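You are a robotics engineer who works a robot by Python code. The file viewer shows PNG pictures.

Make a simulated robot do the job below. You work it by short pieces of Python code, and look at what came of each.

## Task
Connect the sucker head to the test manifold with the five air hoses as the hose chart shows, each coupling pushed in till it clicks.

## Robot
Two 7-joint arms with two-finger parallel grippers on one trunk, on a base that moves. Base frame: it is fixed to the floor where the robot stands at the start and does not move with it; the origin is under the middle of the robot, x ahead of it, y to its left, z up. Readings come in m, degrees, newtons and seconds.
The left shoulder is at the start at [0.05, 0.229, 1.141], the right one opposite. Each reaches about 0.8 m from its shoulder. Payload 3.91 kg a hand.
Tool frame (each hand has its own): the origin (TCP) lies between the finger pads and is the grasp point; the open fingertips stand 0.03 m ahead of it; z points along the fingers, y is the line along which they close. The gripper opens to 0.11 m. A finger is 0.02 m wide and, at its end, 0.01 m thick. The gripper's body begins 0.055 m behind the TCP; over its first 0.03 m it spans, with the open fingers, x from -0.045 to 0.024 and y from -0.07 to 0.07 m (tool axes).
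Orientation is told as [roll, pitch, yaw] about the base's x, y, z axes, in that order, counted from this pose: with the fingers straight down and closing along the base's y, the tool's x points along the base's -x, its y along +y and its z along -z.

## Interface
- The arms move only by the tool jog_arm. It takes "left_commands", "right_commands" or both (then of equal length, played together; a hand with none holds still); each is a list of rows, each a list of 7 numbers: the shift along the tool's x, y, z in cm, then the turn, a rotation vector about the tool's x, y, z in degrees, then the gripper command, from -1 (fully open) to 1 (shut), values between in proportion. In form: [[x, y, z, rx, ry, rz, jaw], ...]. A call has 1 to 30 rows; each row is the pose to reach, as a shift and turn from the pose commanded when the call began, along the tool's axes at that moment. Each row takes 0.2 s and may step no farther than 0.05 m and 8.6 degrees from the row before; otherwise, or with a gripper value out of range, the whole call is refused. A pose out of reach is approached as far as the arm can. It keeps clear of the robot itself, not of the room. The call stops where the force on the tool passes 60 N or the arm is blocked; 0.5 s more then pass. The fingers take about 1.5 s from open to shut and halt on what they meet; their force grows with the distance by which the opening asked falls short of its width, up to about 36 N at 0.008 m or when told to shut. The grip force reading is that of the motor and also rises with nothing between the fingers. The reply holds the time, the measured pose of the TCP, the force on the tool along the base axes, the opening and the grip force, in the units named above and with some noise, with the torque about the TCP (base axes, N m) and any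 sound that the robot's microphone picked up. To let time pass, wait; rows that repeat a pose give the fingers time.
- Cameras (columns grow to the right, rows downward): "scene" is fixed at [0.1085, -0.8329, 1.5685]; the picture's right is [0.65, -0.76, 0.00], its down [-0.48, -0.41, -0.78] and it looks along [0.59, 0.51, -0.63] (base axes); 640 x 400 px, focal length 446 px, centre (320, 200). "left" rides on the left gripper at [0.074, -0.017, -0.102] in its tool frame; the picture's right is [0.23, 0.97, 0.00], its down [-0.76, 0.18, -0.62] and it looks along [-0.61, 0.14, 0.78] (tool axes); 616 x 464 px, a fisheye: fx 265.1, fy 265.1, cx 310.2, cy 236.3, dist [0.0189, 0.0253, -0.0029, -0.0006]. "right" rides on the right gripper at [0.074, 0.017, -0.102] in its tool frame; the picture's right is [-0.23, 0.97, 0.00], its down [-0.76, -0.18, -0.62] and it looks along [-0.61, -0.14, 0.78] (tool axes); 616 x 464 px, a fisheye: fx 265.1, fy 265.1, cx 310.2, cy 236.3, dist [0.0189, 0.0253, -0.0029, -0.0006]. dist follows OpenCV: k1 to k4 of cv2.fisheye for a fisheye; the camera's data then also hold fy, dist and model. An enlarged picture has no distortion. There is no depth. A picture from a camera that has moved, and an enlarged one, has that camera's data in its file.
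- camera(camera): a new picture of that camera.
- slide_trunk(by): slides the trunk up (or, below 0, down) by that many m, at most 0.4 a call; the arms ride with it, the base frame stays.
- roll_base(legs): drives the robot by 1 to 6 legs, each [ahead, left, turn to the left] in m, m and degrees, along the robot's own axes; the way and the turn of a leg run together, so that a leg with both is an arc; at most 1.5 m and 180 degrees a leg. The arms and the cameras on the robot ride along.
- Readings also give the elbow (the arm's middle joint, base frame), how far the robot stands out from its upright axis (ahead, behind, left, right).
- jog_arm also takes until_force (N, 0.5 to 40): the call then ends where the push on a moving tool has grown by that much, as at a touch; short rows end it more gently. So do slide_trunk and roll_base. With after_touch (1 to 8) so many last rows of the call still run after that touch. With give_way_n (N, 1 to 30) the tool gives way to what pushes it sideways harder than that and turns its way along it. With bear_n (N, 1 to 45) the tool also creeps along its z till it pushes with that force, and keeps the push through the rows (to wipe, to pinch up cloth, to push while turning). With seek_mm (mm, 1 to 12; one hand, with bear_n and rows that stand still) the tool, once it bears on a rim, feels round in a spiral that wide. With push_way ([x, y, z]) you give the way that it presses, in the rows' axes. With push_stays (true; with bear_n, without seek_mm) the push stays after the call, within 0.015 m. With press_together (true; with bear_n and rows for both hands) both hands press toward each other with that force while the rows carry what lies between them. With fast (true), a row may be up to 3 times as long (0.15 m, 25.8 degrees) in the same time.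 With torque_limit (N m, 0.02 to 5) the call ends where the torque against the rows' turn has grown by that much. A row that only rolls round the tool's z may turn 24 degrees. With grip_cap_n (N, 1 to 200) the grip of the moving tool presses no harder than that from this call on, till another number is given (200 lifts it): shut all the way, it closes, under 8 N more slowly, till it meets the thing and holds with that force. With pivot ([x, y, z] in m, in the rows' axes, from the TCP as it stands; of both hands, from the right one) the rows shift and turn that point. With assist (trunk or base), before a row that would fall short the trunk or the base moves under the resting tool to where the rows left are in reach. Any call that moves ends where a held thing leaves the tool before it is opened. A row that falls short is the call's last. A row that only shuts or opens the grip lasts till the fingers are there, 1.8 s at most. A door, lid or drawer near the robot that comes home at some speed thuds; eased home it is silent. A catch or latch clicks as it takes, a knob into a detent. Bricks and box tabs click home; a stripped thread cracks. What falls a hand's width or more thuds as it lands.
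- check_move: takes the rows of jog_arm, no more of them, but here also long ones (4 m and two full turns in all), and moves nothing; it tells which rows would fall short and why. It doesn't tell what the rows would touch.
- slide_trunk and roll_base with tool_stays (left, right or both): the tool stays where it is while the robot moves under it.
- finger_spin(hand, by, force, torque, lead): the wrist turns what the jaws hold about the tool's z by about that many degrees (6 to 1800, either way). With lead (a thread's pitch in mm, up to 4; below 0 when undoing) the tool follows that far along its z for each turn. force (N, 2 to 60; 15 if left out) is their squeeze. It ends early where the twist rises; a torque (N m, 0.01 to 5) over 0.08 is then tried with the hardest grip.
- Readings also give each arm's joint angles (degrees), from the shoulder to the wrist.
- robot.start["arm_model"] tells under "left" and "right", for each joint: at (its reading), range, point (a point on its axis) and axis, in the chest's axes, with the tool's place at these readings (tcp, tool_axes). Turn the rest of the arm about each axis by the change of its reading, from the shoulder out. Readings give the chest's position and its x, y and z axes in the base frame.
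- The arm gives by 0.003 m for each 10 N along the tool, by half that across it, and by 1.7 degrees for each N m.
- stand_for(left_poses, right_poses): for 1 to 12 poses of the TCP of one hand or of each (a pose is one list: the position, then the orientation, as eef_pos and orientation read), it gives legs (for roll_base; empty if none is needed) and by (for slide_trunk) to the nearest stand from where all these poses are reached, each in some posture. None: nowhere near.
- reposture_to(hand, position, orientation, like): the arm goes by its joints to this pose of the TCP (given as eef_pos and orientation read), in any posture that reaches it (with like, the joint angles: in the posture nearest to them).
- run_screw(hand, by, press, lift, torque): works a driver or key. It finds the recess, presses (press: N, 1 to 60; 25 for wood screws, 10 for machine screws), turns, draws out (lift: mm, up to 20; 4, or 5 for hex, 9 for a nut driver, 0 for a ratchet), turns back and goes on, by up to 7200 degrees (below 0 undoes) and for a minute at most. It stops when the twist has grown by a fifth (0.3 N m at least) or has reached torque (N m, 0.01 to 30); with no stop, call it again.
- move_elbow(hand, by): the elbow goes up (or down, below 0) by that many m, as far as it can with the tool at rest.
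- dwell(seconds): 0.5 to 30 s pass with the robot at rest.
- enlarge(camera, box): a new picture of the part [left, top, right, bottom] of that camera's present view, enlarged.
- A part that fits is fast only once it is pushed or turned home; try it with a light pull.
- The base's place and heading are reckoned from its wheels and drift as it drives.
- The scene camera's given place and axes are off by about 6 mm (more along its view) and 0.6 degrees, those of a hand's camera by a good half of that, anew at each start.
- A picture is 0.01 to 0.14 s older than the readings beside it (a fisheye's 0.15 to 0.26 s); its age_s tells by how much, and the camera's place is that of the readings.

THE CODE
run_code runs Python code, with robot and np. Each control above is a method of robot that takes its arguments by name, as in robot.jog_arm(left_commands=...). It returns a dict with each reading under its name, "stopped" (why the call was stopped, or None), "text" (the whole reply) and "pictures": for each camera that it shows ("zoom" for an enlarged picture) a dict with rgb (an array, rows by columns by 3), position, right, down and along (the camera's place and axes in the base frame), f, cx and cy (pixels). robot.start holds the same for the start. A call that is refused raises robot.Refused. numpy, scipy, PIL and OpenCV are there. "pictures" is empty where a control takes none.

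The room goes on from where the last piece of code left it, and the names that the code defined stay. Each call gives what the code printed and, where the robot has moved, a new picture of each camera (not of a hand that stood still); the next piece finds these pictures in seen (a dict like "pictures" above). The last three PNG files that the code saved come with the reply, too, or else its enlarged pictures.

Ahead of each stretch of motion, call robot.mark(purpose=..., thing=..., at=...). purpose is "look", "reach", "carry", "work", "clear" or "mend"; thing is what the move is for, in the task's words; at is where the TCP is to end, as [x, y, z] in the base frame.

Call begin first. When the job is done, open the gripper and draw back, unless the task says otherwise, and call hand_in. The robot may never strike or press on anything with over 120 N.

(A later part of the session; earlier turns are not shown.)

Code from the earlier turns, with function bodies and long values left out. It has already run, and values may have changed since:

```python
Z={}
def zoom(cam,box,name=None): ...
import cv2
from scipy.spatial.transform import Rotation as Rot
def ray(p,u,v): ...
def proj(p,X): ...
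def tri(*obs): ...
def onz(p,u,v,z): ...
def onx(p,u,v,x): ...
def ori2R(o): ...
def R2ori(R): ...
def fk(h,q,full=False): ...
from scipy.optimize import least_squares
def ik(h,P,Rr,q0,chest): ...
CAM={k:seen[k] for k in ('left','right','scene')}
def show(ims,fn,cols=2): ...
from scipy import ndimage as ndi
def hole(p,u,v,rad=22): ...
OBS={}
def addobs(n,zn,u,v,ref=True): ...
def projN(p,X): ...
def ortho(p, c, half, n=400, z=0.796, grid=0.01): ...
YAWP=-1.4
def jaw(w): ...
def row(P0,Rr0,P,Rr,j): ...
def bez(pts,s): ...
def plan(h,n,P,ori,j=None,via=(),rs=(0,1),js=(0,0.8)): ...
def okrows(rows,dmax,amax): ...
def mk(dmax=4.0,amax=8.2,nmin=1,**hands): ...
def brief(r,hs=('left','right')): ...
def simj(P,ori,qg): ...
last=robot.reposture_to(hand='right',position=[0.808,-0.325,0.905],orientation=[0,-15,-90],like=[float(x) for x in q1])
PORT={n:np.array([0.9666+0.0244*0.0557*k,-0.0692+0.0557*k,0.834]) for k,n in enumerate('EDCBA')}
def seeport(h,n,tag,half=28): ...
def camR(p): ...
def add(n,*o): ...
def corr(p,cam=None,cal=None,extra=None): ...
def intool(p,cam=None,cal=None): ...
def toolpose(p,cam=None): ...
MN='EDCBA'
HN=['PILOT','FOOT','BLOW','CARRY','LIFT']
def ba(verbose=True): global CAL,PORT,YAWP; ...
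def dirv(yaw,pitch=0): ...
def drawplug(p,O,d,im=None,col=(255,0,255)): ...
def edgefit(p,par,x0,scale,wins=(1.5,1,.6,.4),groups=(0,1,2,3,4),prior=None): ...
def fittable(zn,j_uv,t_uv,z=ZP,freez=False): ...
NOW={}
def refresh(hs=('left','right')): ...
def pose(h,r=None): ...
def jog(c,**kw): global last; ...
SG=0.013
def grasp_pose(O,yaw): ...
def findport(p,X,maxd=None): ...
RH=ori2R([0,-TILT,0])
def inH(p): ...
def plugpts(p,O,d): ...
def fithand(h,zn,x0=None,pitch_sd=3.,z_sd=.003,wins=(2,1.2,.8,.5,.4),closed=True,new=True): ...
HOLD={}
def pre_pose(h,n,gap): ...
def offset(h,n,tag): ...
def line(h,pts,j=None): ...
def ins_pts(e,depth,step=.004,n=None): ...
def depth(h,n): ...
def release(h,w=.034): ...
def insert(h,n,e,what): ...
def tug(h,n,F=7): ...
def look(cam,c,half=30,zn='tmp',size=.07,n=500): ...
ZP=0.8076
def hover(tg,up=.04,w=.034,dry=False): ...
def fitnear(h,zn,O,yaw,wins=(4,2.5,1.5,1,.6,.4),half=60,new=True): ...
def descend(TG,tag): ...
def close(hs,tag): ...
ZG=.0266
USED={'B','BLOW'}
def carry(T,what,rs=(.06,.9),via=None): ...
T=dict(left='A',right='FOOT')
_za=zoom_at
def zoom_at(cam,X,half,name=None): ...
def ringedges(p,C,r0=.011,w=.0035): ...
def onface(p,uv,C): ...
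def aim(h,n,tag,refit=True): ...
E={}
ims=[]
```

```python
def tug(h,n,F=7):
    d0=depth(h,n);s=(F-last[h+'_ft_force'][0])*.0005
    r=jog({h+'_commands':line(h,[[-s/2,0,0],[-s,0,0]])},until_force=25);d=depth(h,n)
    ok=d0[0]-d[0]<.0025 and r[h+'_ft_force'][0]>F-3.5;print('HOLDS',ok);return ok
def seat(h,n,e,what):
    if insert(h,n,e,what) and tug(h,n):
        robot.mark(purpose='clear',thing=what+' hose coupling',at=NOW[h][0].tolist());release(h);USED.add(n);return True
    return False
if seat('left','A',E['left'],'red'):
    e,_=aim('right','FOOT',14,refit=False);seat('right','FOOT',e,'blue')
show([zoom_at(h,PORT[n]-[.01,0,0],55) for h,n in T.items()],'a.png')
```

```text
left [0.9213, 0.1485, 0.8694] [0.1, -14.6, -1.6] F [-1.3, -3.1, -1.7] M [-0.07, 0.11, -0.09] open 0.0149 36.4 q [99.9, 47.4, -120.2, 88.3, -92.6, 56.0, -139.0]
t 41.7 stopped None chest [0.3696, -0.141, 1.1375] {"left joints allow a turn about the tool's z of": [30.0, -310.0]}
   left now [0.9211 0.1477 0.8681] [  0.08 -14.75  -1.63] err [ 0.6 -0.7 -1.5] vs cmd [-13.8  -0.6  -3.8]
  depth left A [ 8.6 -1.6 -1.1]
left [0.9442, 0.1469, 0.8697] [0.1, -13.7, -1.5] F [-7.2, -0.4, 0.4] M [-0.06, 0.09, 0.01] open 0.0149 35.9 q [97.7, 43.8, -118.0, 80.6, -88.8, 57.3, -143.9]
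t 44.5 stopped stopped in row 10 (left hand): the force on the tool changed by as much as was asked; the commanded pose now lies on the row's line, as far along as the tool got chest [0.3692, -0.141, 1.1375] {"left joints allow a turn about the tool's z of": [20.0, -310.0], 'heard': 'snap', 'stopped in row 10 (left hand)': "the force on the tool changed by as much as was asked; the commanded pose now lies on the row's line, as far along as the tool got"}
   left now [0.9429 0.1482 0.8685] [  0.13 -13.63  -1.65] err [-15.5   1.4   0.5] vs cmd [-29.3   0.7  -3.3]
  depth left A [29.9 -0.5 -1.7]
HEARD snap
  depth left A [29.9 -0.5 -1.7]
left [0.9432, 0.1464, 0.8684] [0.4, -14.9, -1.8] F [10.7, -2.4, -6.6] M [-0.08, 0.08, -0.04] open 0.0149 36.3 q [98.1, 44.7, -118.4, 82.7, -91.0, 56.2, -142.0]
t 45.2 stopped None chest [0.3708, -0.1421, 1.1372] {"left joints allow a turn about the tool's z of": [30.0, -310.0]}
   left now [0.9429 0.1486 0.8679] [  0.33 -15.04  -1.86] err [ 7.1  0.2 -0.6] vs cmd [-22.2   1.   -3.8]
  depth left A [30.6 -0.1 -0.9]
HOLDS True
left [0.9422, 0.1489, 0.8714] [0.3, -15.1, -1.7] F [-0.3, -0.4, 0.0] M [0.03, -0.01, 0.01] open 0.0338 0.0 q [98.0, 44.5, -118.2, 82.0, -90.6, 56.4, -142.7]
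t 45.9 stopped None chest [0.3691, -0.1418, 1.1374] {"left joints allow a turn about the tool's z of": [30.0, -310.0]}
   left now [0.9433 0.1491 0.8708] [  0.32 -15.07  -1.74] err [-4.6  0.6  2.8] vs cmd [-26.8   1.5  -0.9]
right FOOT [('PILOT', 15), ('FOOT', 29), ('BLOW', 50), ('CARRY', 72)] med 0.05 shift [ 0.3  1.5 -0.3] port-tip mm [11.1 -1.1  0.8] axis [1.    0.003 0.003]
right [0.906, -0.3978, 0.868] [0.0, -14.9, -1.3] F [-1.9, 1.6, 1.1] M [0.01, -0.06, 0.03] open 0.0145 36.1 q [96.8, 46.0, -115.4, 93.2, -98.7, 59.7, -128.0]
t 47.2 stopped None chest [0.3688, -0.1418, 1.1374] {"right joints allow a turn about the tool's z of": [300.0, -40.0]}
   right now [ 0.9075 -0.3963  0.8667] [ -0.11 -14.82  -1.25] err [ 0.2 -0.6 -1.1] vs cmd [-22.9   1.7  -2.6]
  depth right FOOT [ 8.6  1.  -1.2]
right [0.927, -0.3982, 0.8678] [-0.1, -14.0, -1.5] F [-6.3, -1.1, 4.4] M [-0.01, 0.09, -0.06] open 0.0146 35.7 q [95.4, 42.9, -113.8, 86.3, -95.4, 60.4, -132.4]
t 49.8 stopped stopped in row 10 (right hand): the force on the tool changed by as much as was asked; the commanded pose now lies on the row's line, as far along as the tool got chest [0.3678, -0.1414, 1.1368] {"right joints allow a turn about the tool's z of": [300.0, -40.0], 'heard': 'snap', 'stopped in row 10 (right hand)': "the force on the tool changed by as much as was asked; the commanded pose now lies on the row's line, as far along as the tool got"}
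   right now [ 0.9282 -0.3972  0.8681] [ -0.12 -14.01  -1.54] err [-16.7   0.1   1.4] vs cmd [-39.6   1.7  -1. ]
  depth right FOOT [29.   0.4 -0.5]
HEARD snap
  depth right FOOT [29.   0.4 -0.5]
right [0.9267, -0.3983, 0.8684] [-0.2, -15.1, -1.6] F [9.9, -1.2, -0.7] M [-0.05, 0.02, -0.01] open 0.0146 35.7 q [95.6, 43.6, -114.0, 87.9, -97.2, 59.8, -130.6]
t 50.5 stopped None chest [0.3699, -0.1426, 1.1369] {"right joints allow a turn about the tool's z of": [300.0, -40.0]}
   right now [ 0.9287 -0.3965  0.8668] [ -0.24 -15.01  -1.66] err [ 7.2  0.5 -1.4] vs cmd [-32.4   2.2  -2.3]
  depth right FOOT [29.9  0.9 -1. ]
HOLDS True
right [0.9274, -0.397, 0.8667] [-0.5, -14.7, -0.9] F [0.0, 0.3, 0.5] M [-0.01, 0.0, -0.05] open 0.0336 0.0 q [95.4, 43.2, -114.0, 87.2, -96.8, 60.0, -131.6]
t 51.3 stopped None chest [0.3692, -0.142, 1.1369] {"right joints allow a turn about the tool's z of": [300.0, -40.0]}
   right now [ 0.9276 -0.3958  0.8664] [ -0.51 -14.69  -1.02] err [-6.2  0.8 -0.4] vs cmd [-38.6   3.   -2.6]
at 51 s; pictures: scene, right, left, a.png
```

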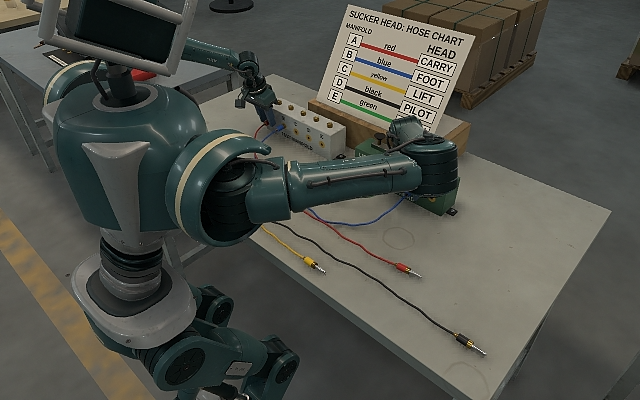

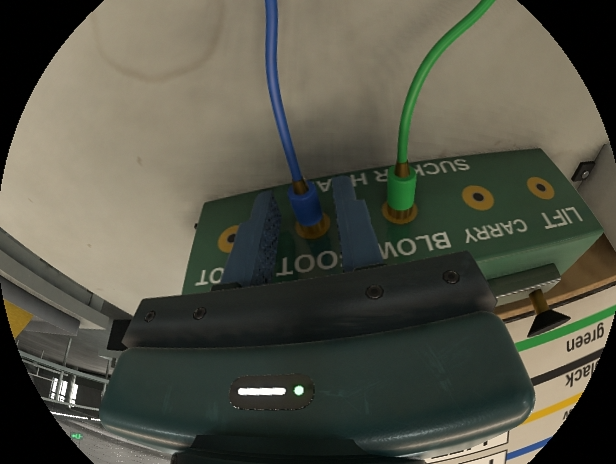

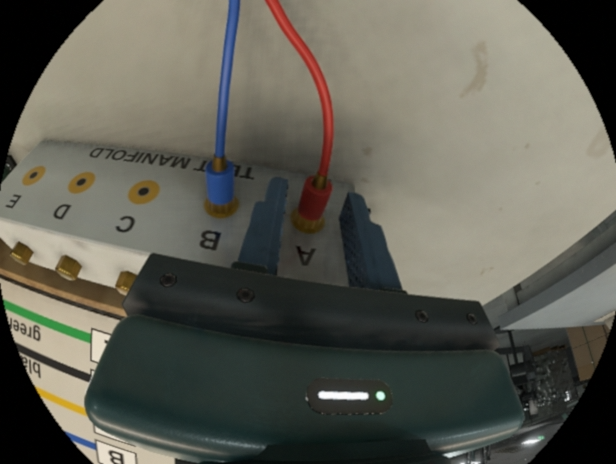

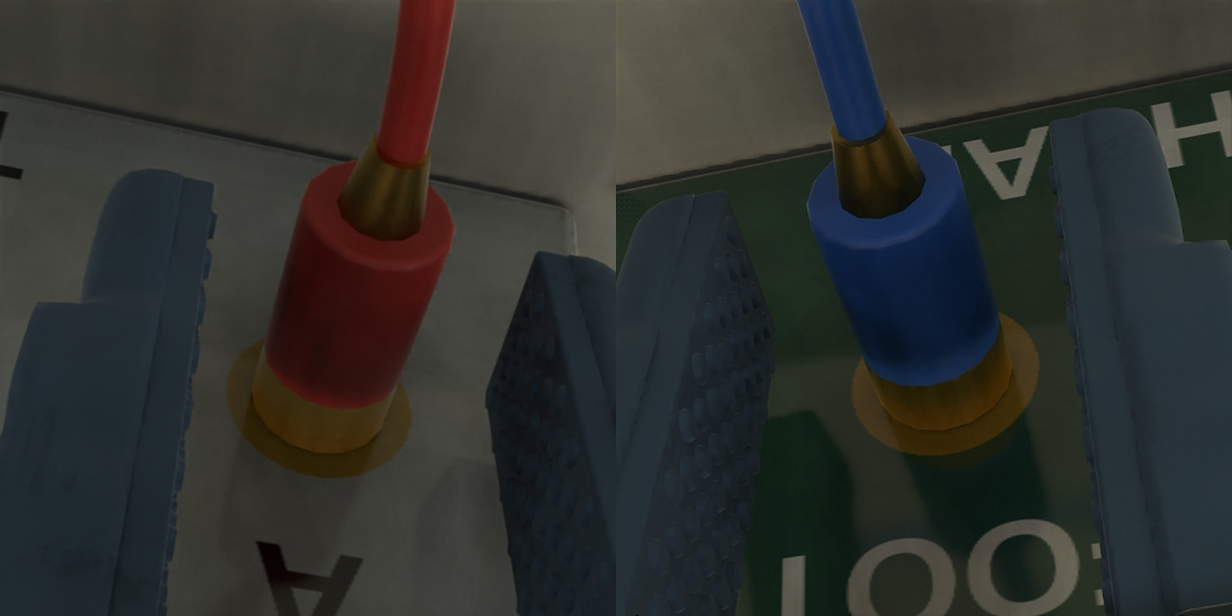

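```python
i1=look('scene',[.61,-.35],35,'s_y');i3=ortho(corr(Z['l1_blkL']),[.67,.06],.07,500,ZP)
show([i1,i3],'a.png')
TG=dict(left=([.667,.037],88),right=([.612,-.333],-91))
c=hover(TG,dry=True)
```

```text
16 right hand would fall short: row 15, 16 (row 15: joint 4 at its end (1 is at the shoulder); short by 0.006 m and 1.0 degrees; the last pose is in reach with the trunk moved by 0.05 m; with assist the robot looks for a place from which the rows are in reach)
at 51 s; pictures: scene, a.png
```

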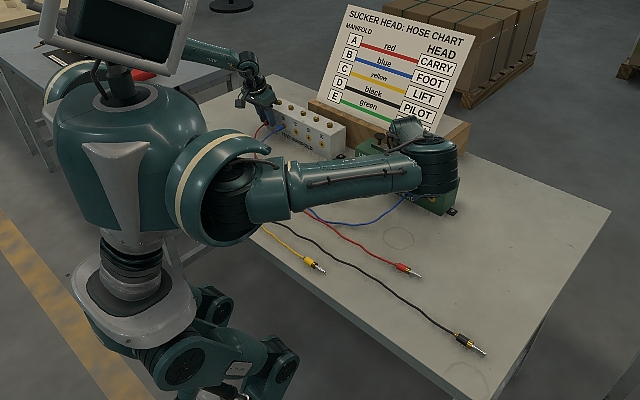

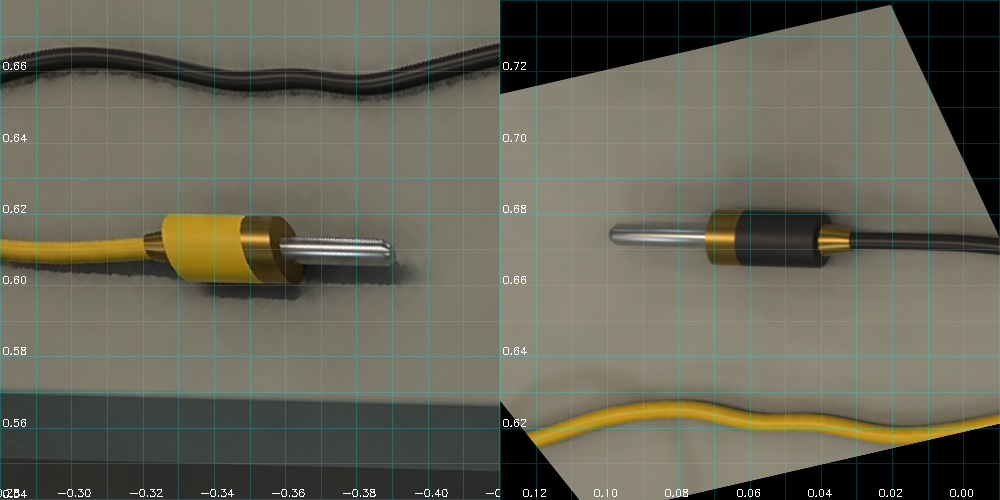

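```python
robot.mark(purpose='clear',thing='seated red and blue couplings',at=(NOW['right'][0]+[0,0,.06]).tolist())
last=robot.slide_trunk(by=0.06);brief(last);refresh()
def hover(tg,up=.04,w=.034,dry=False,lift=True):
    hs={}
    for h,(O,yaw) in tg.items():
        P,o=grasp_pose(np.array([O[0],O[1],ZP]),yaw);P=P+[0,0,up];P0=NOW[h][0]
        D=np.linalg.norm(P-P0)+.05
        hs[h]=dict(P=P,ori=o,j=jaw(w),via=[P0+[-.008,0,.035],P0+[-.03,0,.06],P+[0,0,.05]] if lift else [P0+[-.05,0,0],P+[.02,0,.03]],rs=(.028/D if lift else 0,.97))
    c=mk(**hs);t=robot.check_move(**c)['text'];print(len(list(c.values())[0]),t)
    if dry: return c
    assert 'every row' in t
    jog(c)
TG=dict(left=([.6725,.039],88.5),right=([.6105,-.330],-91.5))
robot.mark(purpose='reach',thing='couplings of the black and yellow hoses',at=grasp_pose(np.r_[TG['left'][0],ZP],TG['left'][1])[0].tolist())
hover(TG,lift=False)
ims=[]
for h in TG: TG[h],i=fitnear(h,h[0]+'20_p',*TG[h]);ims.append(i)
show(ims,'a.png')
```

```text
left [0.9422, 0.1475, 0.9306] [0.3, -15.1, -1.7] F [-0.3, 0.2, -0.1] M [-0.01, -0.01, 0.02] open 0.0338 0.0 q [98.0, 44.5, -118.3, 82.1, -90.6, 56.3, -142.6]
right [0.9268, -0.3984, 0.9262] [-0.5, -14.7, -0.9] F [-0.2, -0.2, 0.1] M [-0.01, 0.0, 0.01] open 0.0336 0.1 q [95.6, 43.1, -114.3, 87.2, -96.7, 59.8, -131.6]
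t 52.6 stopped None chest [0.3685, -0.142, 1.197] {}
15 every row is in reach
left [0.6746, 0.0454, 0.8752] [0.0, -14.7, 88.5] F [-0.4, 0.4, -0.1] M [-0.01, -0.02, -0.01] open 0.0338 0.0 q [89.8, 39.2, -120.7, 128.2, -110.0, 81.1, 1.9]
right [0.6085, -0.3351, 0.8749] [0.3, -14.7, -91.9] F [-0.6, 0.6, -0.6] M [0.0, 0.0, 0.01] open 0.0336 0.0 q [81.4, 42.9, -118.0, 139.3, -117.5, 88.2, 13.6]
t 56.0 stopped None chest [0.3678, -0.1416, 1.1968] {"left joints allow a turn about the tool's z of": [180.0, -180.0], "right joints allow a turn about the tool's z of": [170.0, -200.0]}
   left now [0.676  0.0455 0.8747] [ -0.01 -14.79  88.58] err [3.3 0.4 1.4] vs cmd [-24.7   2.   58. ]
   right now [ 0.6096 -0.3349  0.874 ] [  0.23 -14.74 -91.79] err [-0.7  1.2  0.7] vs cmd [-38.6   3.4  56.8]
l20_p flat [ 0.6725  0.0393 88.618 ] free [ 0.6718  0.0424  0.8037 88.2664] use [0.6721 0.0412 0.8052] {0: 0.17, 1: 0.17, 2: 0.04, 3: 0.1, 4: 0.22, 5: 0.07, 6: 0.18}
r20_p flat [  0.6081  -0.3272 -92.0476] free [  0.6075  -0.3299   0.8042 -92.0543] use [ 0.6077 -0.3288  0.8055] {0: 0.04, 1: 0.14, 2: 0.09, 3: 0.05, 4: 0.25, 5: 0.13, 6: 0.05}
at 56 s; pictures: scene, right, left, a.png
```

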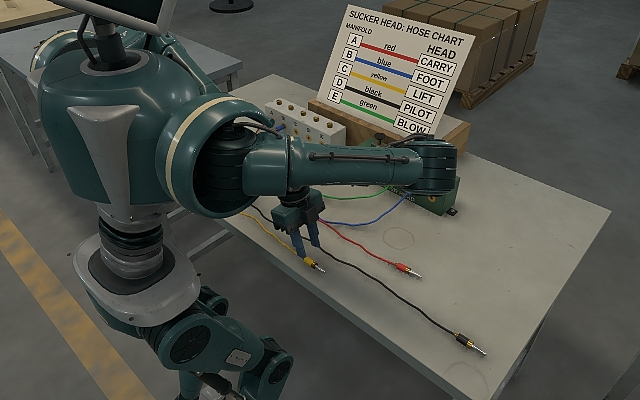

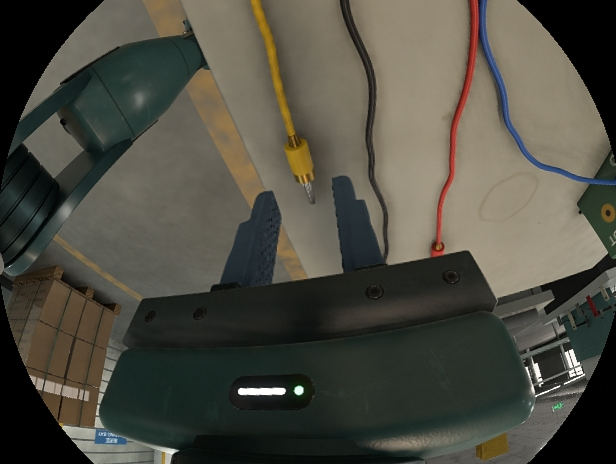

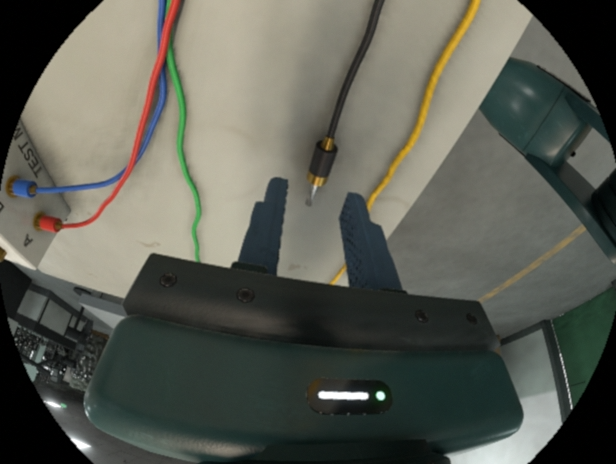

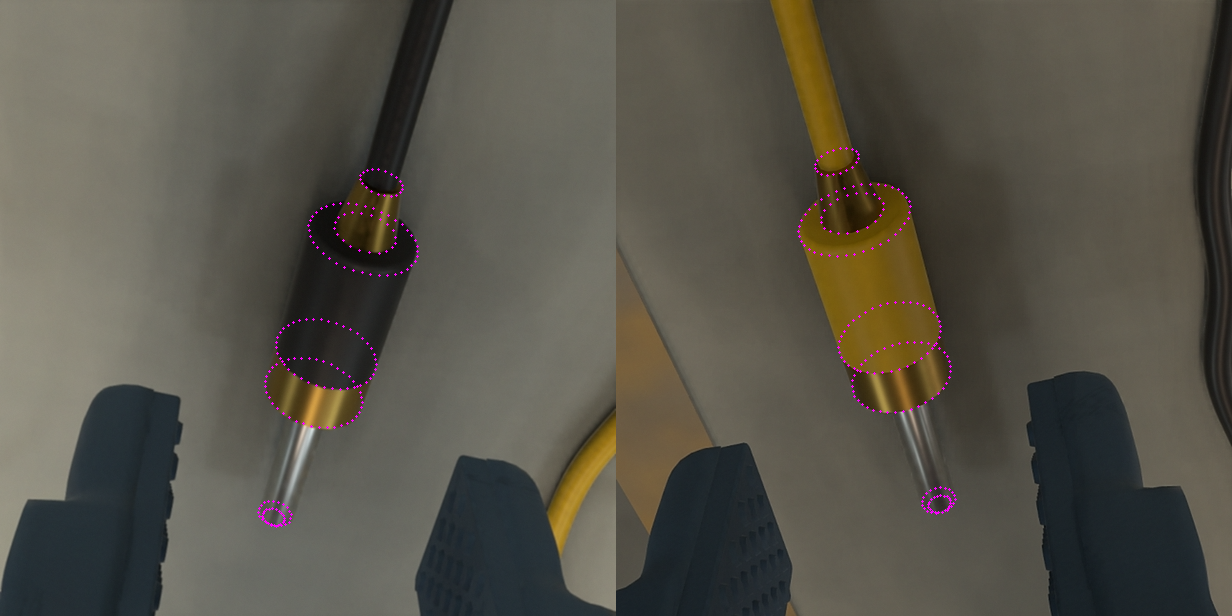

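```python
def fitnear(h,zn,O,yaw,wins=(4,2.5,1.5,1,.6,.4),half=60,new=True):
    O=np.array([O[0],O[1],ZP]);p=corr(zoom_at(h,O+.022*dirv(yaw),half,zn) if new else Z[zn])
    x,res=edgefit(p,lambda x:(np.array([x[0],x[1],ZP]),dirv(x[2])),[O[0],O[1],yaw],[.001,.001,1],wins=wins,groups=range(7))
    y,res=edgefit(p,lambda x:(x[:3],dirv(x[3])),[x[0],x[1],ZP,x[2]],[.001,.001,.001,1],wins=(1.2,.8,.5,.4),groups=range(7))
    w=.25 if abs(y[2]-ZP)<.006 else 0
    O2=w*y[:3]+(1-w)*np.array([x[0],x[1],ZP]);print(zn,'flat',x,'free',y,'use',O2,res)
    return (O2,x[2]),drawplug(p,O2,dirv(x[2]))
TG=dict(left=(np.array([.6724,.040,.8068]),88.5),right=(np.array([.608,-.3279,.8068]),-92.0))
ok,ims=descend(TG,21)
if ok: ims+=close(TG,22)
show(ims,'a.png')
```

```text
left [0.6703, 0.0452, 0.832] [-0.3, -15.0, 88.6] F [-0.8, -0.5, -0.9] M [0.03, -0.02, 0.0] open 0.0338 0.0 q [84.0, 37.2, -123.4, 124.4, -116.5, 78.5, 3.6]
right [0.6062, -0.3346, 0.8311] [-0.2, -15.0, -91.6] F [0.1, 0.0, -0.1] M [0.01, -0.01, 0.0] open 0.0336 0.0 q [75.8, 40.9, -121.1, 133.8, -123.8, 85.2, 13.4]
t 57.2 stopped None chest [0.3678, -0.1415, 1.1968] {"left joints allow a turn about the tool's z of": [180.0, -180.0], "right joints allow a turn about the tool's z of": [190.0, -200.0]}
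   left now [0.6704 0.0455 0.8322] [ -0.31 -15.16  88.58] err [-2.2 -0.6 -0.3] vs cmd [-26.7   1.2  57.6]
   right now [ 0.6086 -0.335   0.8325] [ -0.22 -14.98 -91.57] err [ 0.8 -1.   0. ] vs cmd [-37.5   2.2  56.8]
l21_h O [ -5.1  -3.6 -24.8] yaw,pitch [-0.2  0. ] tip [ 54.9  -3.8 -24.8] {0: 0.05, 1: 0.15, 2: 0.04, 3: 0.06, 4: 0.09, 5: 0.01, 6: 0.05}
r21_h O [ -4.9   2.9 -24.3] yaw,pitch [-0.1 -0.1] tip [ 55.1   2.8 -24.5] {0: 0.04, 1: 0.23, 2: 0.05, 3: 0.04, 4: 0.17, 5: 0.1, 6: 0.07}
left [0.6703, 0.0451, 0.832] [-0.4, -15.1, 88.6] F [0.4, 0.8, 0.8] M [0.01, -0.03, 0.0] open 0.0143 36.5 q [83.9, 37.1, -123.4, 124.4, -116.5, 78.5, 3.7]
right [0.6063, -0.3347, 0.8311] [-0.2, -15.0, -91.6] F [0.1, 0.1, 0.6] M [-0.01, -0.02, -0.02] open 0.0144 36.2 q [75.8, 40.9, -121.1, 133.8, -123.8, 85.2, 13.4]
t 57.9 stopped None chest [0.3678, -0.1416, 1.1968] {'left_mean force': [-0.14, -0.03, -0.18], 'right_mean force': [-0.1, -0.3, 0.21], "left joints allow a turn about the tool's z of": [180.0, -180.0], "right joints allow a turn about the tool's z of": [190.0, -200.0]}
   left now [0.6704 0.0456 0.8321] [ -0.32 -15.19  88.59] err [ 0.   0.1 -0. ] vs cmd [-26.7   1.2  57.6]
   right now [ 0.6087 -0.3351  0.8325] [ -0.21 -14.97 -91.58] err [ 0.1 -0.1 -0. ] vs cmd [-37.4   2.1  56.8]
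l22_h O [ -5.   -0.1 -24.8] yaw,pitch [-0.2  0.1] tip [ 55.   -0.3 -24.7] {0: 0.06, 1: 0.49, 2: 0.05, 3: 0.06, 4: nan, 5: 0.03, 6: 0.07}
r22_h O [ -4.9   0.  -24.4] yaw,pitch [0.1 0.3] tip [ 55.1   0.2 -24. ] {0: 0.05, 1: 0.44, 2: 0.08, 3: 0.02, 4: nan, 5: 0.09, 6: 0.11}
at 58 s; pictures: scene, right, left, a.png
```

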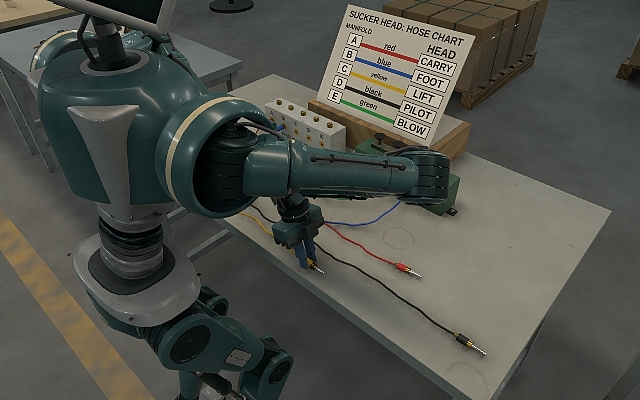

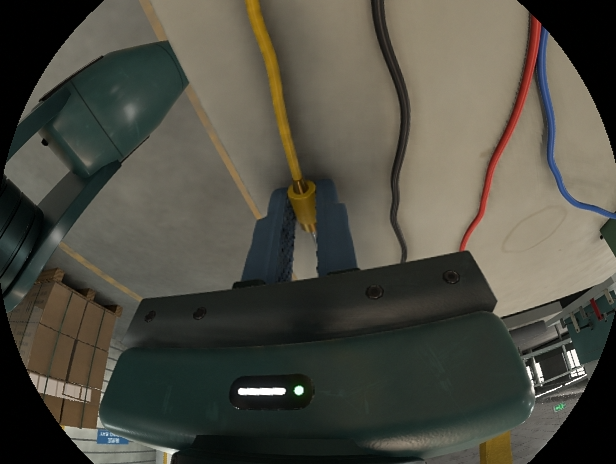

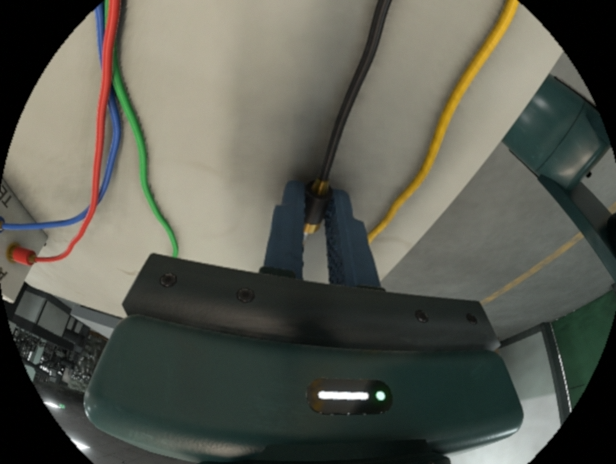

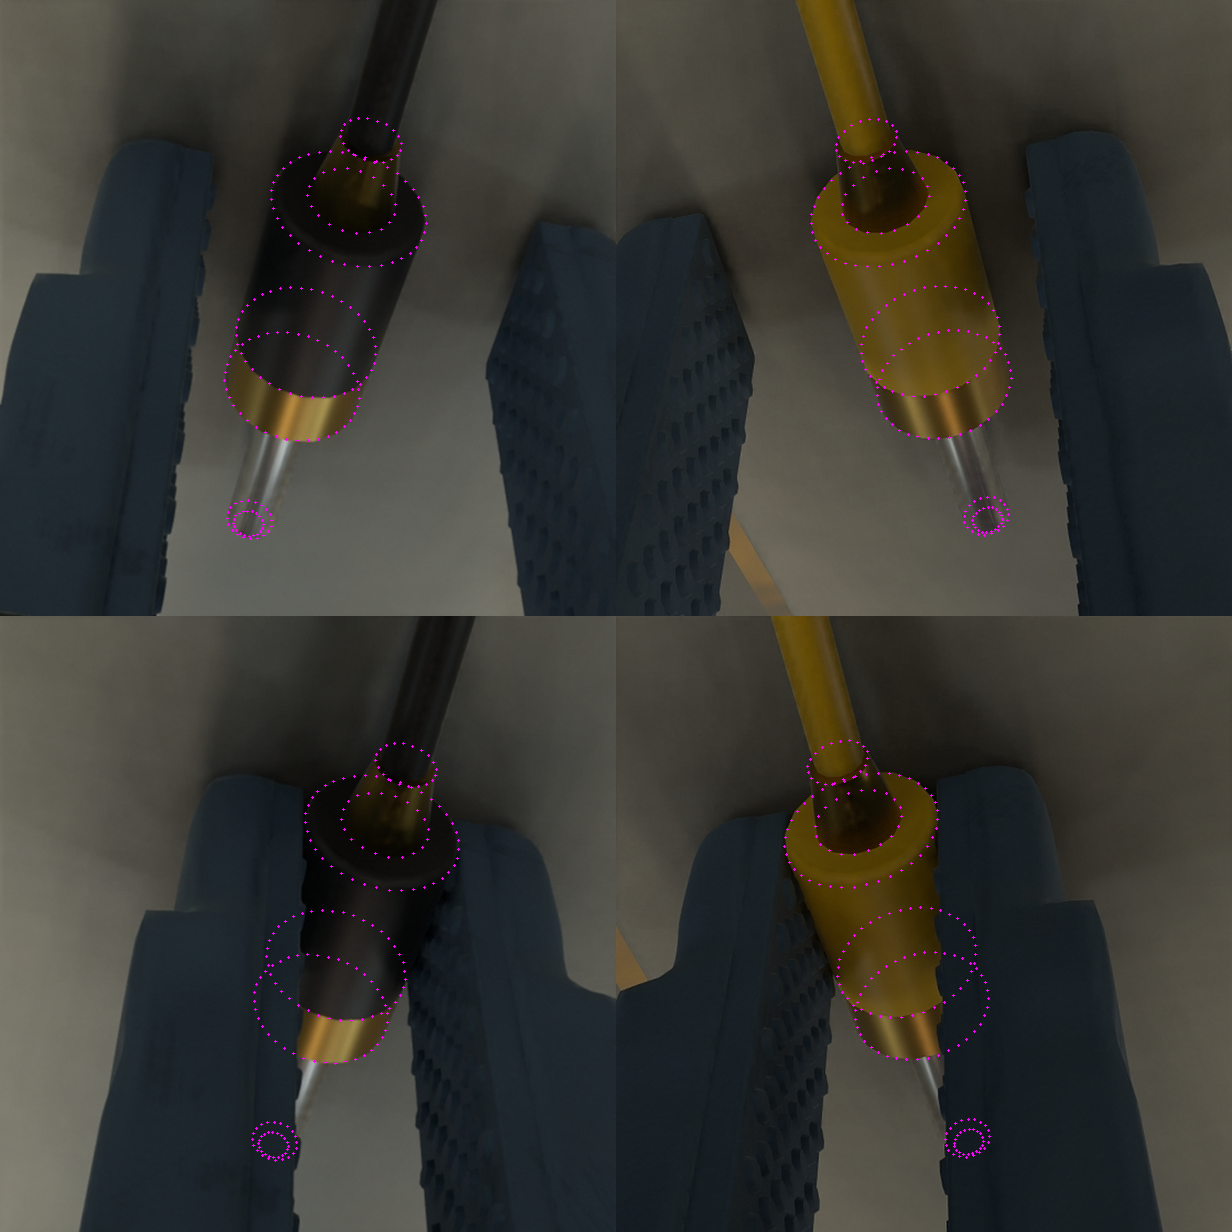

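```python
T=dict(left='D',right='LIFT');carry(T,'black hose coupling to manifold D, yellow hose coupling to head LIFT',rs=(.08,.95))
E={};ims=[]
for h,n in T.items(): E[h],i=aim(h,n,23);ims.append(i)
show(ims,'a.png')
```

```text
16 every row is in reach
left [0.896, -0.0156, 0.8693] [-0.1, -14.7, -1.5] F [-0.9, 0.6, 0.3] M [0.0, 0.0, 0.03] open 0.0142 35.8 q [92.7, 25.7, -121.3, 88.8, -102.4, 53.6, -111.2]
right [0.8904, -0.2306, 0.8685] [0.2, -14.9, -1.4] F [-0.3, -0.1, -0.4] M [0.01, 0.02, 0.03] open 0.0144 36.0 q [88.4, 21.7, -115.0, 87.2, -106.2, 59.3, -105.2]
t 61.9 stopped None chest [0.3684, -0.1423, 1.1978] {"left joints allow a turn about the tool's z of": [60.0, -290.0], "right joints allow a turn about the tool's z of": [310.0, -70.0]}
   left now [ 0.8963 -0.0144  0.8682] [  0.1  -14.69  -1.48] err [-0.8  1.2 -1. ] vs cmd [-28.1   1.8  58.8]
   right now [ 0.8919 -0.2308  0.8677] [  0.09 -14.82  -1.52] err [ 0.2  0.3 -1.1] vs cmd [-37.5   3.   56.3]
l23_h O [ -5.5  -0.1 -24.4] yaw,pitch [ 0.  -0.1] tip [ 54.5  -0.1 -24.5] {0: 0.1, 1: 0.05, 2: 0.04, 3: 0.04, 4: nan, 5: 0.09, 6: 0.23}
left D [('E', 72), ('D', 19), ('B', 50)] med 0.19 shift [-0.   0.5 -1. ] port-tip mm [11.5 -0.8 -0.1] axis [ 1.     0.    -0.007]
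r23_h O [ -4.5   0.  -24.8] yaw,pitch [-0.8  0.3] tip [ 55.4  -0.9 -24.5] {0: 0.26, 1: 0.04, 2: 0.11, 3: 0.07, 4: nan, 5: 0.06, 6: 0.08}
right LIFT [('BLOW', 45), ('LIFT', 23)] med 0.12 shift [ 2.3  0.8 -1.3] port-tip mm [11.7  0.5  0.2] axis [ 1.    -0.001 -0.   ]
at 62 s; pictures: scene, right, left, a.png
```

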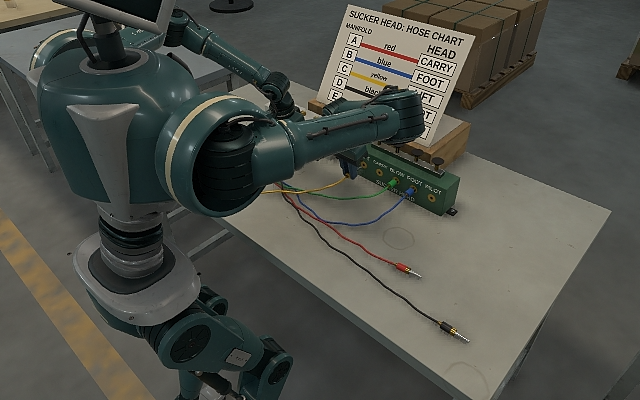

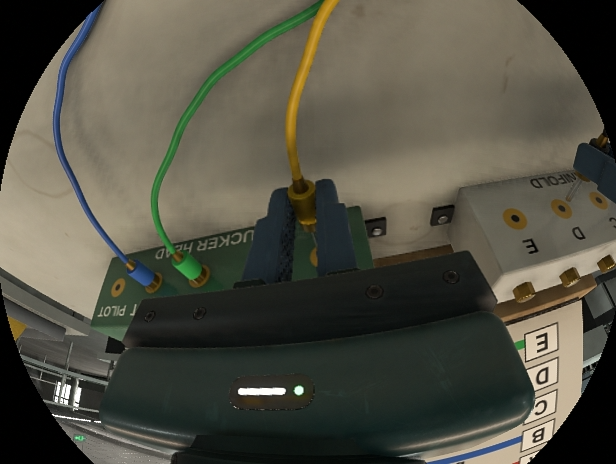

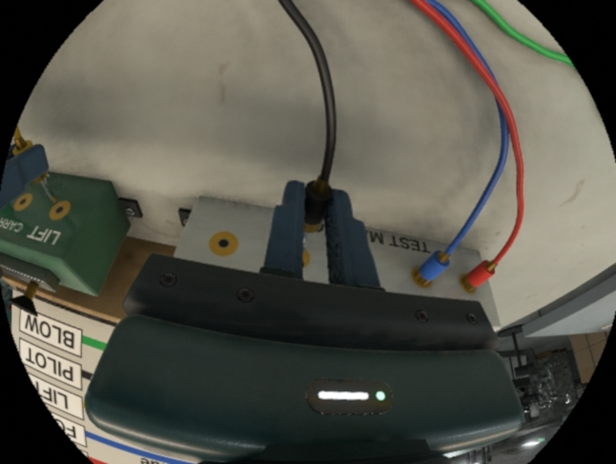

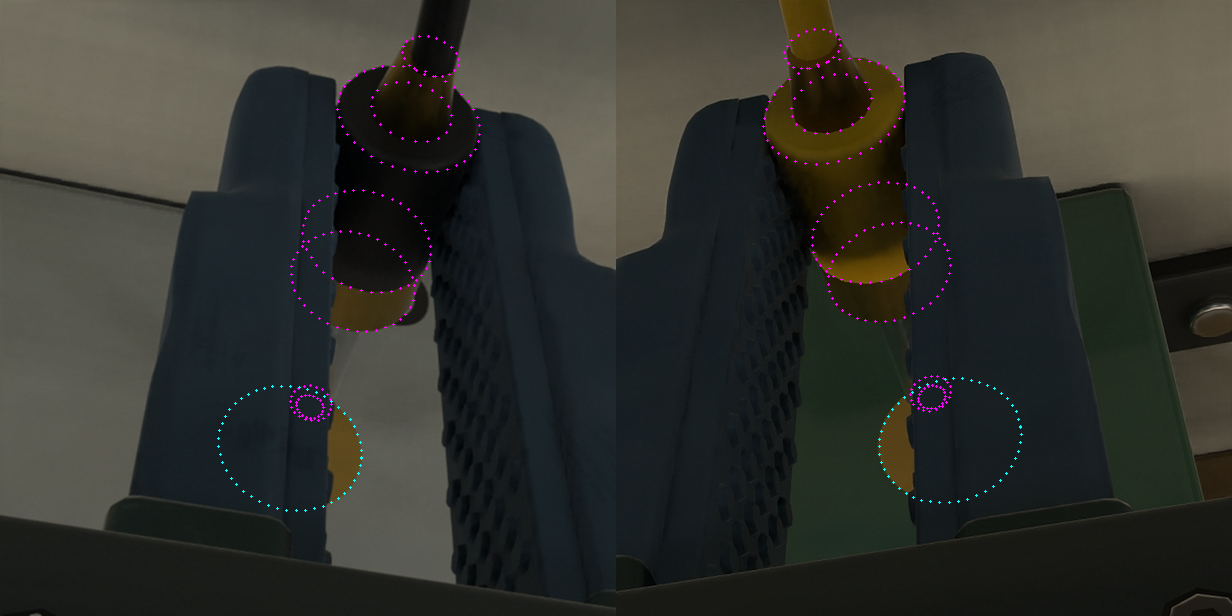

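```python
if seat('left','D',E['left'],'black'):
    e,_=aim('right','LIFT',24,refit=False);seat('right','LIFT',e,'yellow')
show([zoom_at(h,PORT[n]-[.01,0,0],55) for h,n in T.items()],'a.png')
```

```text
left [0.9162, -0.0168, 0.8696] [-0.1, -14.7, -1.5] F [-1.2, -1.2, 0.5] M [-0.04, -0.02, -0.02] open 0.0142 36.3 q [91.6, 23.9, -120.1, 83.2, -99.6, 53.7, -115.8]
t 63.3 stopped None chest [0.3682, -0.1424, 1.1978] {"left joints allow a turn about the tool's z of": [50.0, -290.0]}
   left now [ 0.9158 -0.0155  0.8691] [  0.1  -14.7   -1.48] err [0.1 0.2 1. ] vs cmd [-28.    1.9  59.9]
  depth left D [ 8.   0.7 -0. ]
left [0.9373, -0.0172, 0.8699] [0.2, -14.1, -1.4] F [-7.5, 2.3, 5.1] M [0.03, 0.0, 0.05] open 0.0143 35.7 q [90.0, 21.4, -118.3, 75.9, -96.0, 54.7, -121.6]
t 66.1 stopped stopped in row 10 (left hand): the force on the tool changed by as much as was asked; the commanded pose now lies on the row's line, as far along as the tool got chest [0.3681, -0.1421, 1.2002] {"left joints allow a turn about the tool's z of": [50.0, -300.0], 'heard': 'snap', 'stopped in row 10 (left hand)': "the force on the tool changed by as much as was asked; the commanded pose now lies on the row's line, as far along as the tool got"}
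   left now [ 0.9374 -0.0183  0.87  ] [  0.21 -14.11  -1.36] err [-16.3  -1.8   0.9] vs cmd [-44.3  -0.1  61. ]
  depth left D [29.5 -1.3  0.4]
HEARD snap
  depth left D [29.5 -1.3  0.4]
left [0.9366, -0.0176, 0.8687] [0.0, -15.3, -1.3] F [9.7, -0.8, -3.0] M [0.01, -0.1, -0.03] open 0.0143 35.9 q [90.4, 22.1, -118.8, 77.9, -98.2, 53.7, -119.2]
t 67.1 stopped None chest [0.3699, -0.1421, 1.1979] {"left joints allow a turn about the tool's z of": [50.0, -300.0]}
   left now [ 0.9376 -0.0176  0.8688] [  0.06 -15.28  -1.34] err [ 7.5  0.5 -1.3] vs cmd [-36.8   0.5  59.8]
  depth left D [30.2 -0.7  0.2]
HOLDS True
left [0.9377, -0.0178, 0.8691] [0.1, -14.5, -1.4] F [0.2, 0.4, 0.3] M [-0.02, 0.03, 0.02] open 0.0346 0.1 q [90.1, 21.6, -118.5, 76.6, -96.9, 54.3, -120.7]
t 67.7 stopped None chest [0.3691, -0.142, 1.1978] {"left joints allow a turn about the tool's z of": [50.0, -300.0]}
   left now [ 0.9378 -0.0181  0.8687] [  0.22 -14.51  -1.41] err [-4.8 -0.4 -0.1] vs cmd [-41.7   0.1  59.8]
right LIFT [('BLOW', 49), ('LIFT', 24)] med 0.08 shift [ 0.8  0.6 -0.6] port-tip mm [11.1  0.   0.2] axis [1. 0. 0.]
right [0.9043, -0.232, 0.8677] [0.1, -14.7, -1.5] F [0.0, 0.0, 0.1] M [0.02, -0.05, 0.03] open 0.0143 36.2 q [87.9, 20.7, -114.4, 83.7, -104.6, 59.2, -108.1]
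t 69.3 stopped stopped in row 4 (right hand): the force on the tool changed by as much as was asked; the commanded pose now lies on the row's line, as far along as the tool got chest [0.369, -0.142, 1.1977] {"right joints allow a turn about the tool's z of": [310.0, -60.0], 'stopped in row 4 (right hand)': "the force on the tool changed by as much as was asked; the commanded pose now lies on the row's line, as far along as the tool got"}
   right now [ 0.9025 -0.2315  0.8678] [ -0.01 -14.65  -1.46] err [-7.5 -0.4 -0.8] vs cmd [-46.    2.9  56.2]
  depth right LIFT [ 1.1 -0.1 -1.6]
MET SOMETHING
at 69 s; pictures: scene, right, left, a.png
```

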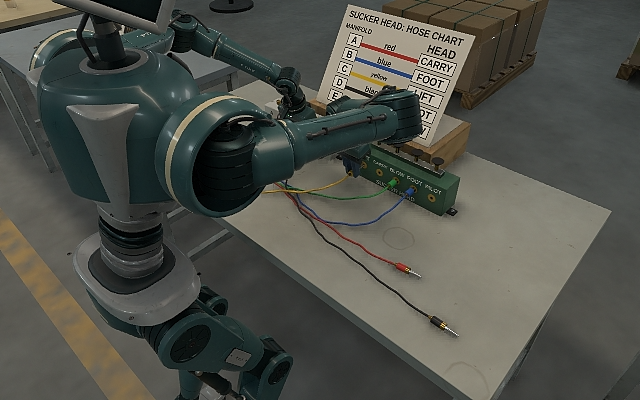

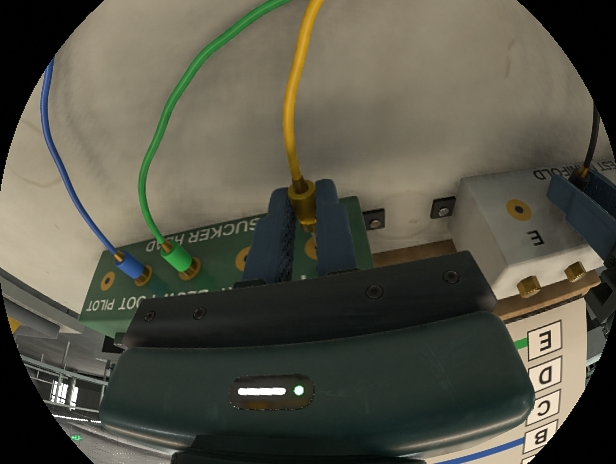

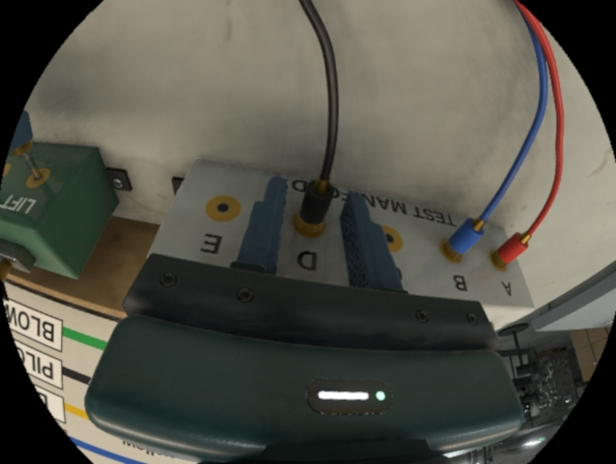

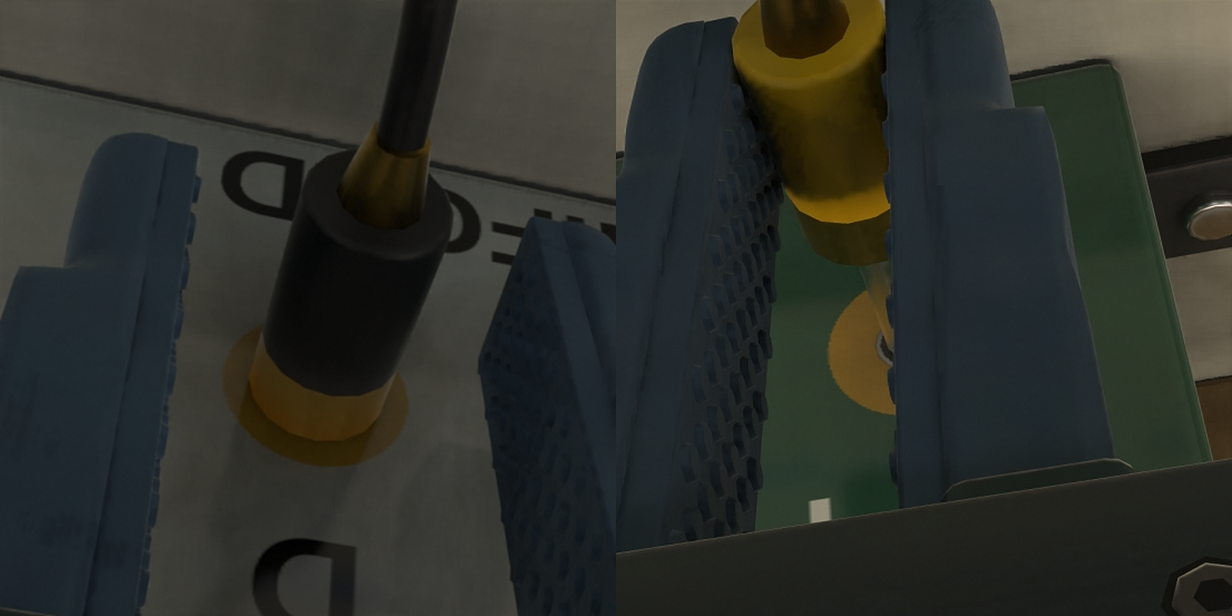

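```python
e,i=aim('right','LIFT',25)
a=zoom_at('left',PORT['LIFT']-[.005,0,0],16,'l25_x');b=zoom_at('scene',PORT['LIFT']-[.005,0,0],16,'s25_x');c=zoom_at('right',PORT['LIFT']+[0,0,.005],20,'r25_x')
show([i,a,b,c],'a.png')
```

```text
r25_h O [ -4.2  -0.1 -25.1] yaw,pitch [-0.6  0.5] tip [ 55.8  -0.7 -24.6] {0: 0.24, 1: 0.03, 2: 0.07, 3: 0.05, 4: nan, 5: 0.06, 6: 0.05}
right LIFT [('BLOW', 53), ('CARRY', 30), ('LIFT', 28)] med 0.11 shift [-0.8 -0.6 -1.3] port-tip mm [-2.2 -0.5  0.5] axis [ 1.    -0.    -0.002]
at 69 s; pictures: a.png
```

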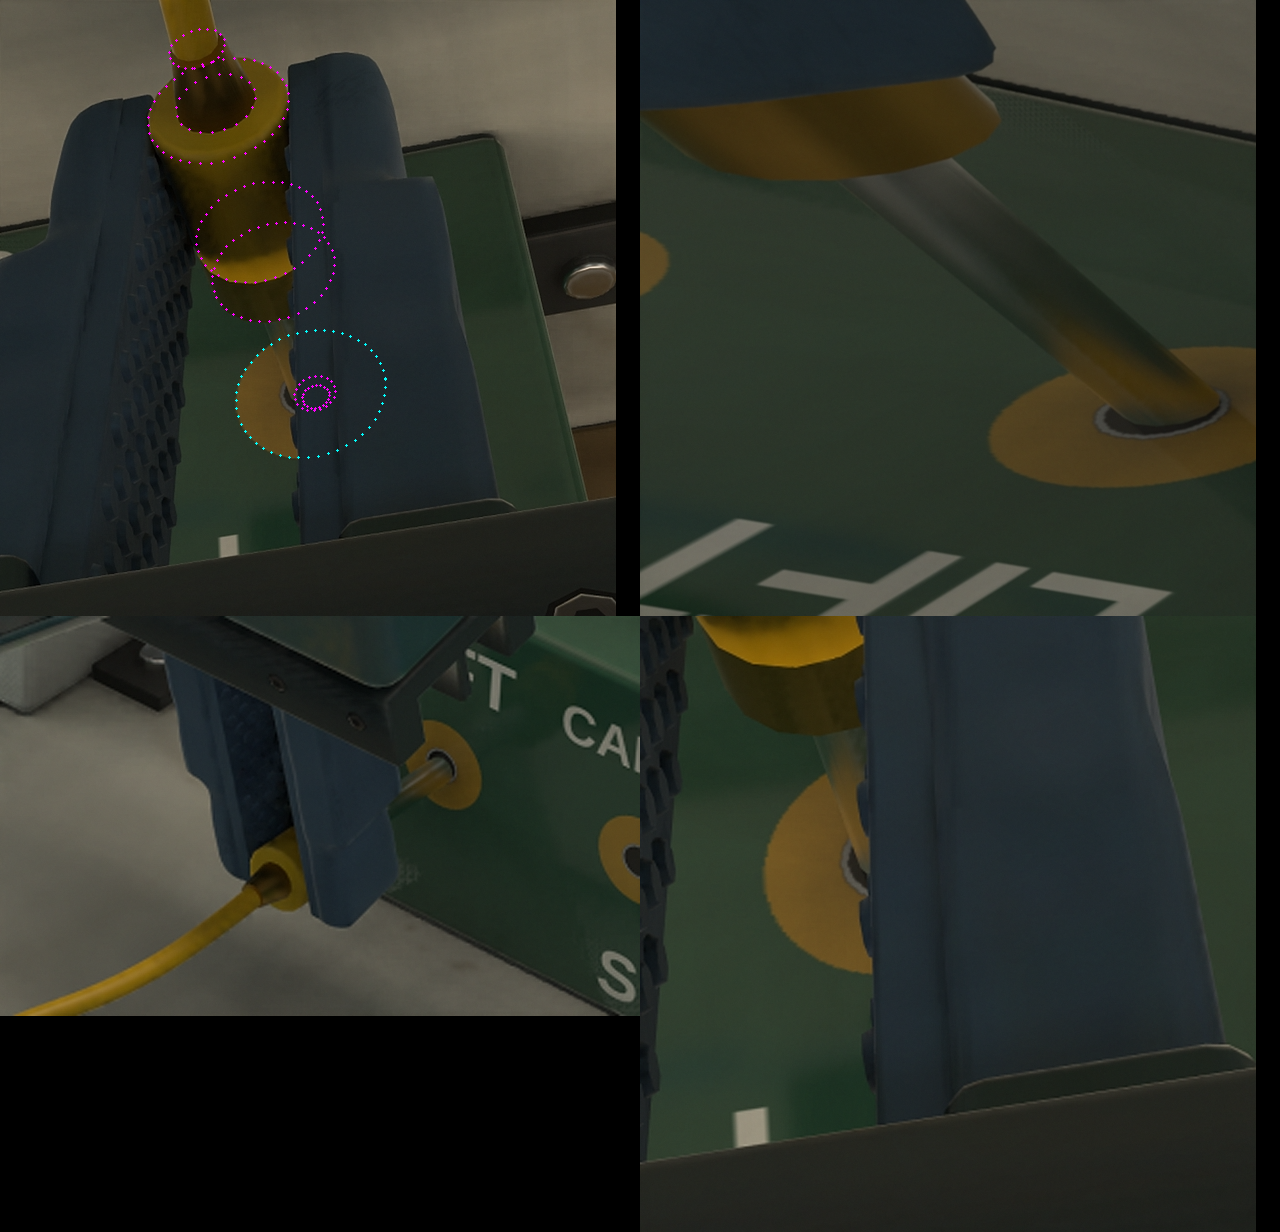

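```python
robot.mark(purpose='work',thing='yellow hose coupling into port LIFT',at=pre_pose('right','LIFT',-.029)[0].tolist())
r=jog(dict(right_commands=line('right',[[.0005,-.0005,.0007],[.004,-.0005,.0007],[.008,-.0005,.0007]])),until_force=9);d=depth('right','LIFT')
def home(h,n,what):
    d=depth(h,n);tot=.029+.017-d[0];k=int(np.ceil(tot/.004))
    r=jog({h+'_commands':line(h,[[s,0,0] for s in np.linspace(0,tot,k+1)[1:]])},until_force=26);depth(h,n);print('HEARD',r.get('heard'))
    if r.get('heard') and tug(h,n):
        robot.mark(purpose='clear',thing=what+' hose coupling',at=NOW[h][0].tolist());release(h);USED.add(n);return True
if not r['stopped'] and d[0]>.006: home('right','LIFT','yellow')
show([zoom_at('right',PORT['LIFT']-[.01,0,0],55),zoom_at('left',PORT['LIFT']-[.005,0,0],20)],'a.png')
```

```text
right [0.9116, -0.232, 0.8687] [0.2, -14.6, -1.5] F [0.1, 1.4, -0.6] M [0.03, -0.02, 0.01] open 0.0143 36.3 q [87.7, 20.2, -113.9, 81.5, -103.5, 59.2, -110.1]
t 70.2 stopped None chest [0.369, -0.1419, 1.1977] {"right joints allow a turn about the tool's z of": [310.0, -60.0]}
   right now [ 0.9114 -0.2316  0.8693] [  0.11 -14.61  -1.48] err [0.9 0.6 0.8] vs cmd [-45.1   3.5  57.1]
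  depth right LIFT [10.3  0.1 -0.4]
  depth right LIFT [10.3  0.1 -0.4]
right [0.9307, -0.2328, 0.8697] [0.0, -14.3, -1.3] F [-5.1, 0.4, 0.2] M [0.01, 0.03, -0.05] open 0.0143 35.8 q [86.7, 18.2, -112.8, 75.2, -101.0, 59.4, -115.1]
t 72.7 stopped stopped in row 9 (right hand): the force on the tool changed by as much as was asked; the commanded pose now lies on the row's line, as far along as the tool got chest [0.3687, -0.142, 1.1977] {"right joints allow a turn about the tool's z of": [320.0, -50.0], 'heard': 'snap', 'stopped in row 9 (right hand)': "the force on the tool changed by as much as was asked; the commanded pose now lies on the row's line, as far along as the tool got"}
   right now [ 0.9314 -0.2313  0.8687] [ -0.16 -14.31  -1.49] err [-15.7   1.2  -0.6] vs cmd [-60.8   4.8  56.4]
  depth right LIFT [30.2  0.7 -1.3]
HEARD snap
  depth right LIFT [30.2  0.7 -1.3]
right [0.9305, -0.233, 0.8693] [0.3, -14.7, -1.6] F [6.4, 0.7, -3.7] M [0.03, 0.02, 0.0] open 0.0143 35.9 q [86.8, 18.6, -112.9, 76.2, -101.8, 59.0, -114.2]
t 73.4 stopped None chest [0.37, -0.1421, 1.1978] {"right joints allow a turn about the tool's z of": [320.0, -60.0]}
   right now [ 0.931  -0.2321  0.8677] [  0.16 -14.86  -1.5 ] err [ 5.7 -0.9 -1. ] vs cmd [-55.1   3.8  55.5]
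  depth right LIFT [30.1  0.1 -1.7]
HOLDS True
right [0.9306, -0.2332, 0.87] [0.4, -14.7, -1.6] F [0.2, -0.1, 0.2] M [0.01, -0.05, 0.01] open 0.0336 0.0 q [86.8, 18.6, -112.8, 76.0, -101.7, 58.9, -114.5]
t 74.2 stopped None chest [0.3687, -0.1418, 1.199] {"right joints allow a turn about the tool's z of": [320.0, -50.0]}
   right now [ 0.9325 -0.232   0.8705] [  0.18 -14.86  -1.47] err [-2.   0.2  2.8] vs cmd [-57.1   4.   58.3]
at 74 s; pictures: scene, right, a.png
```

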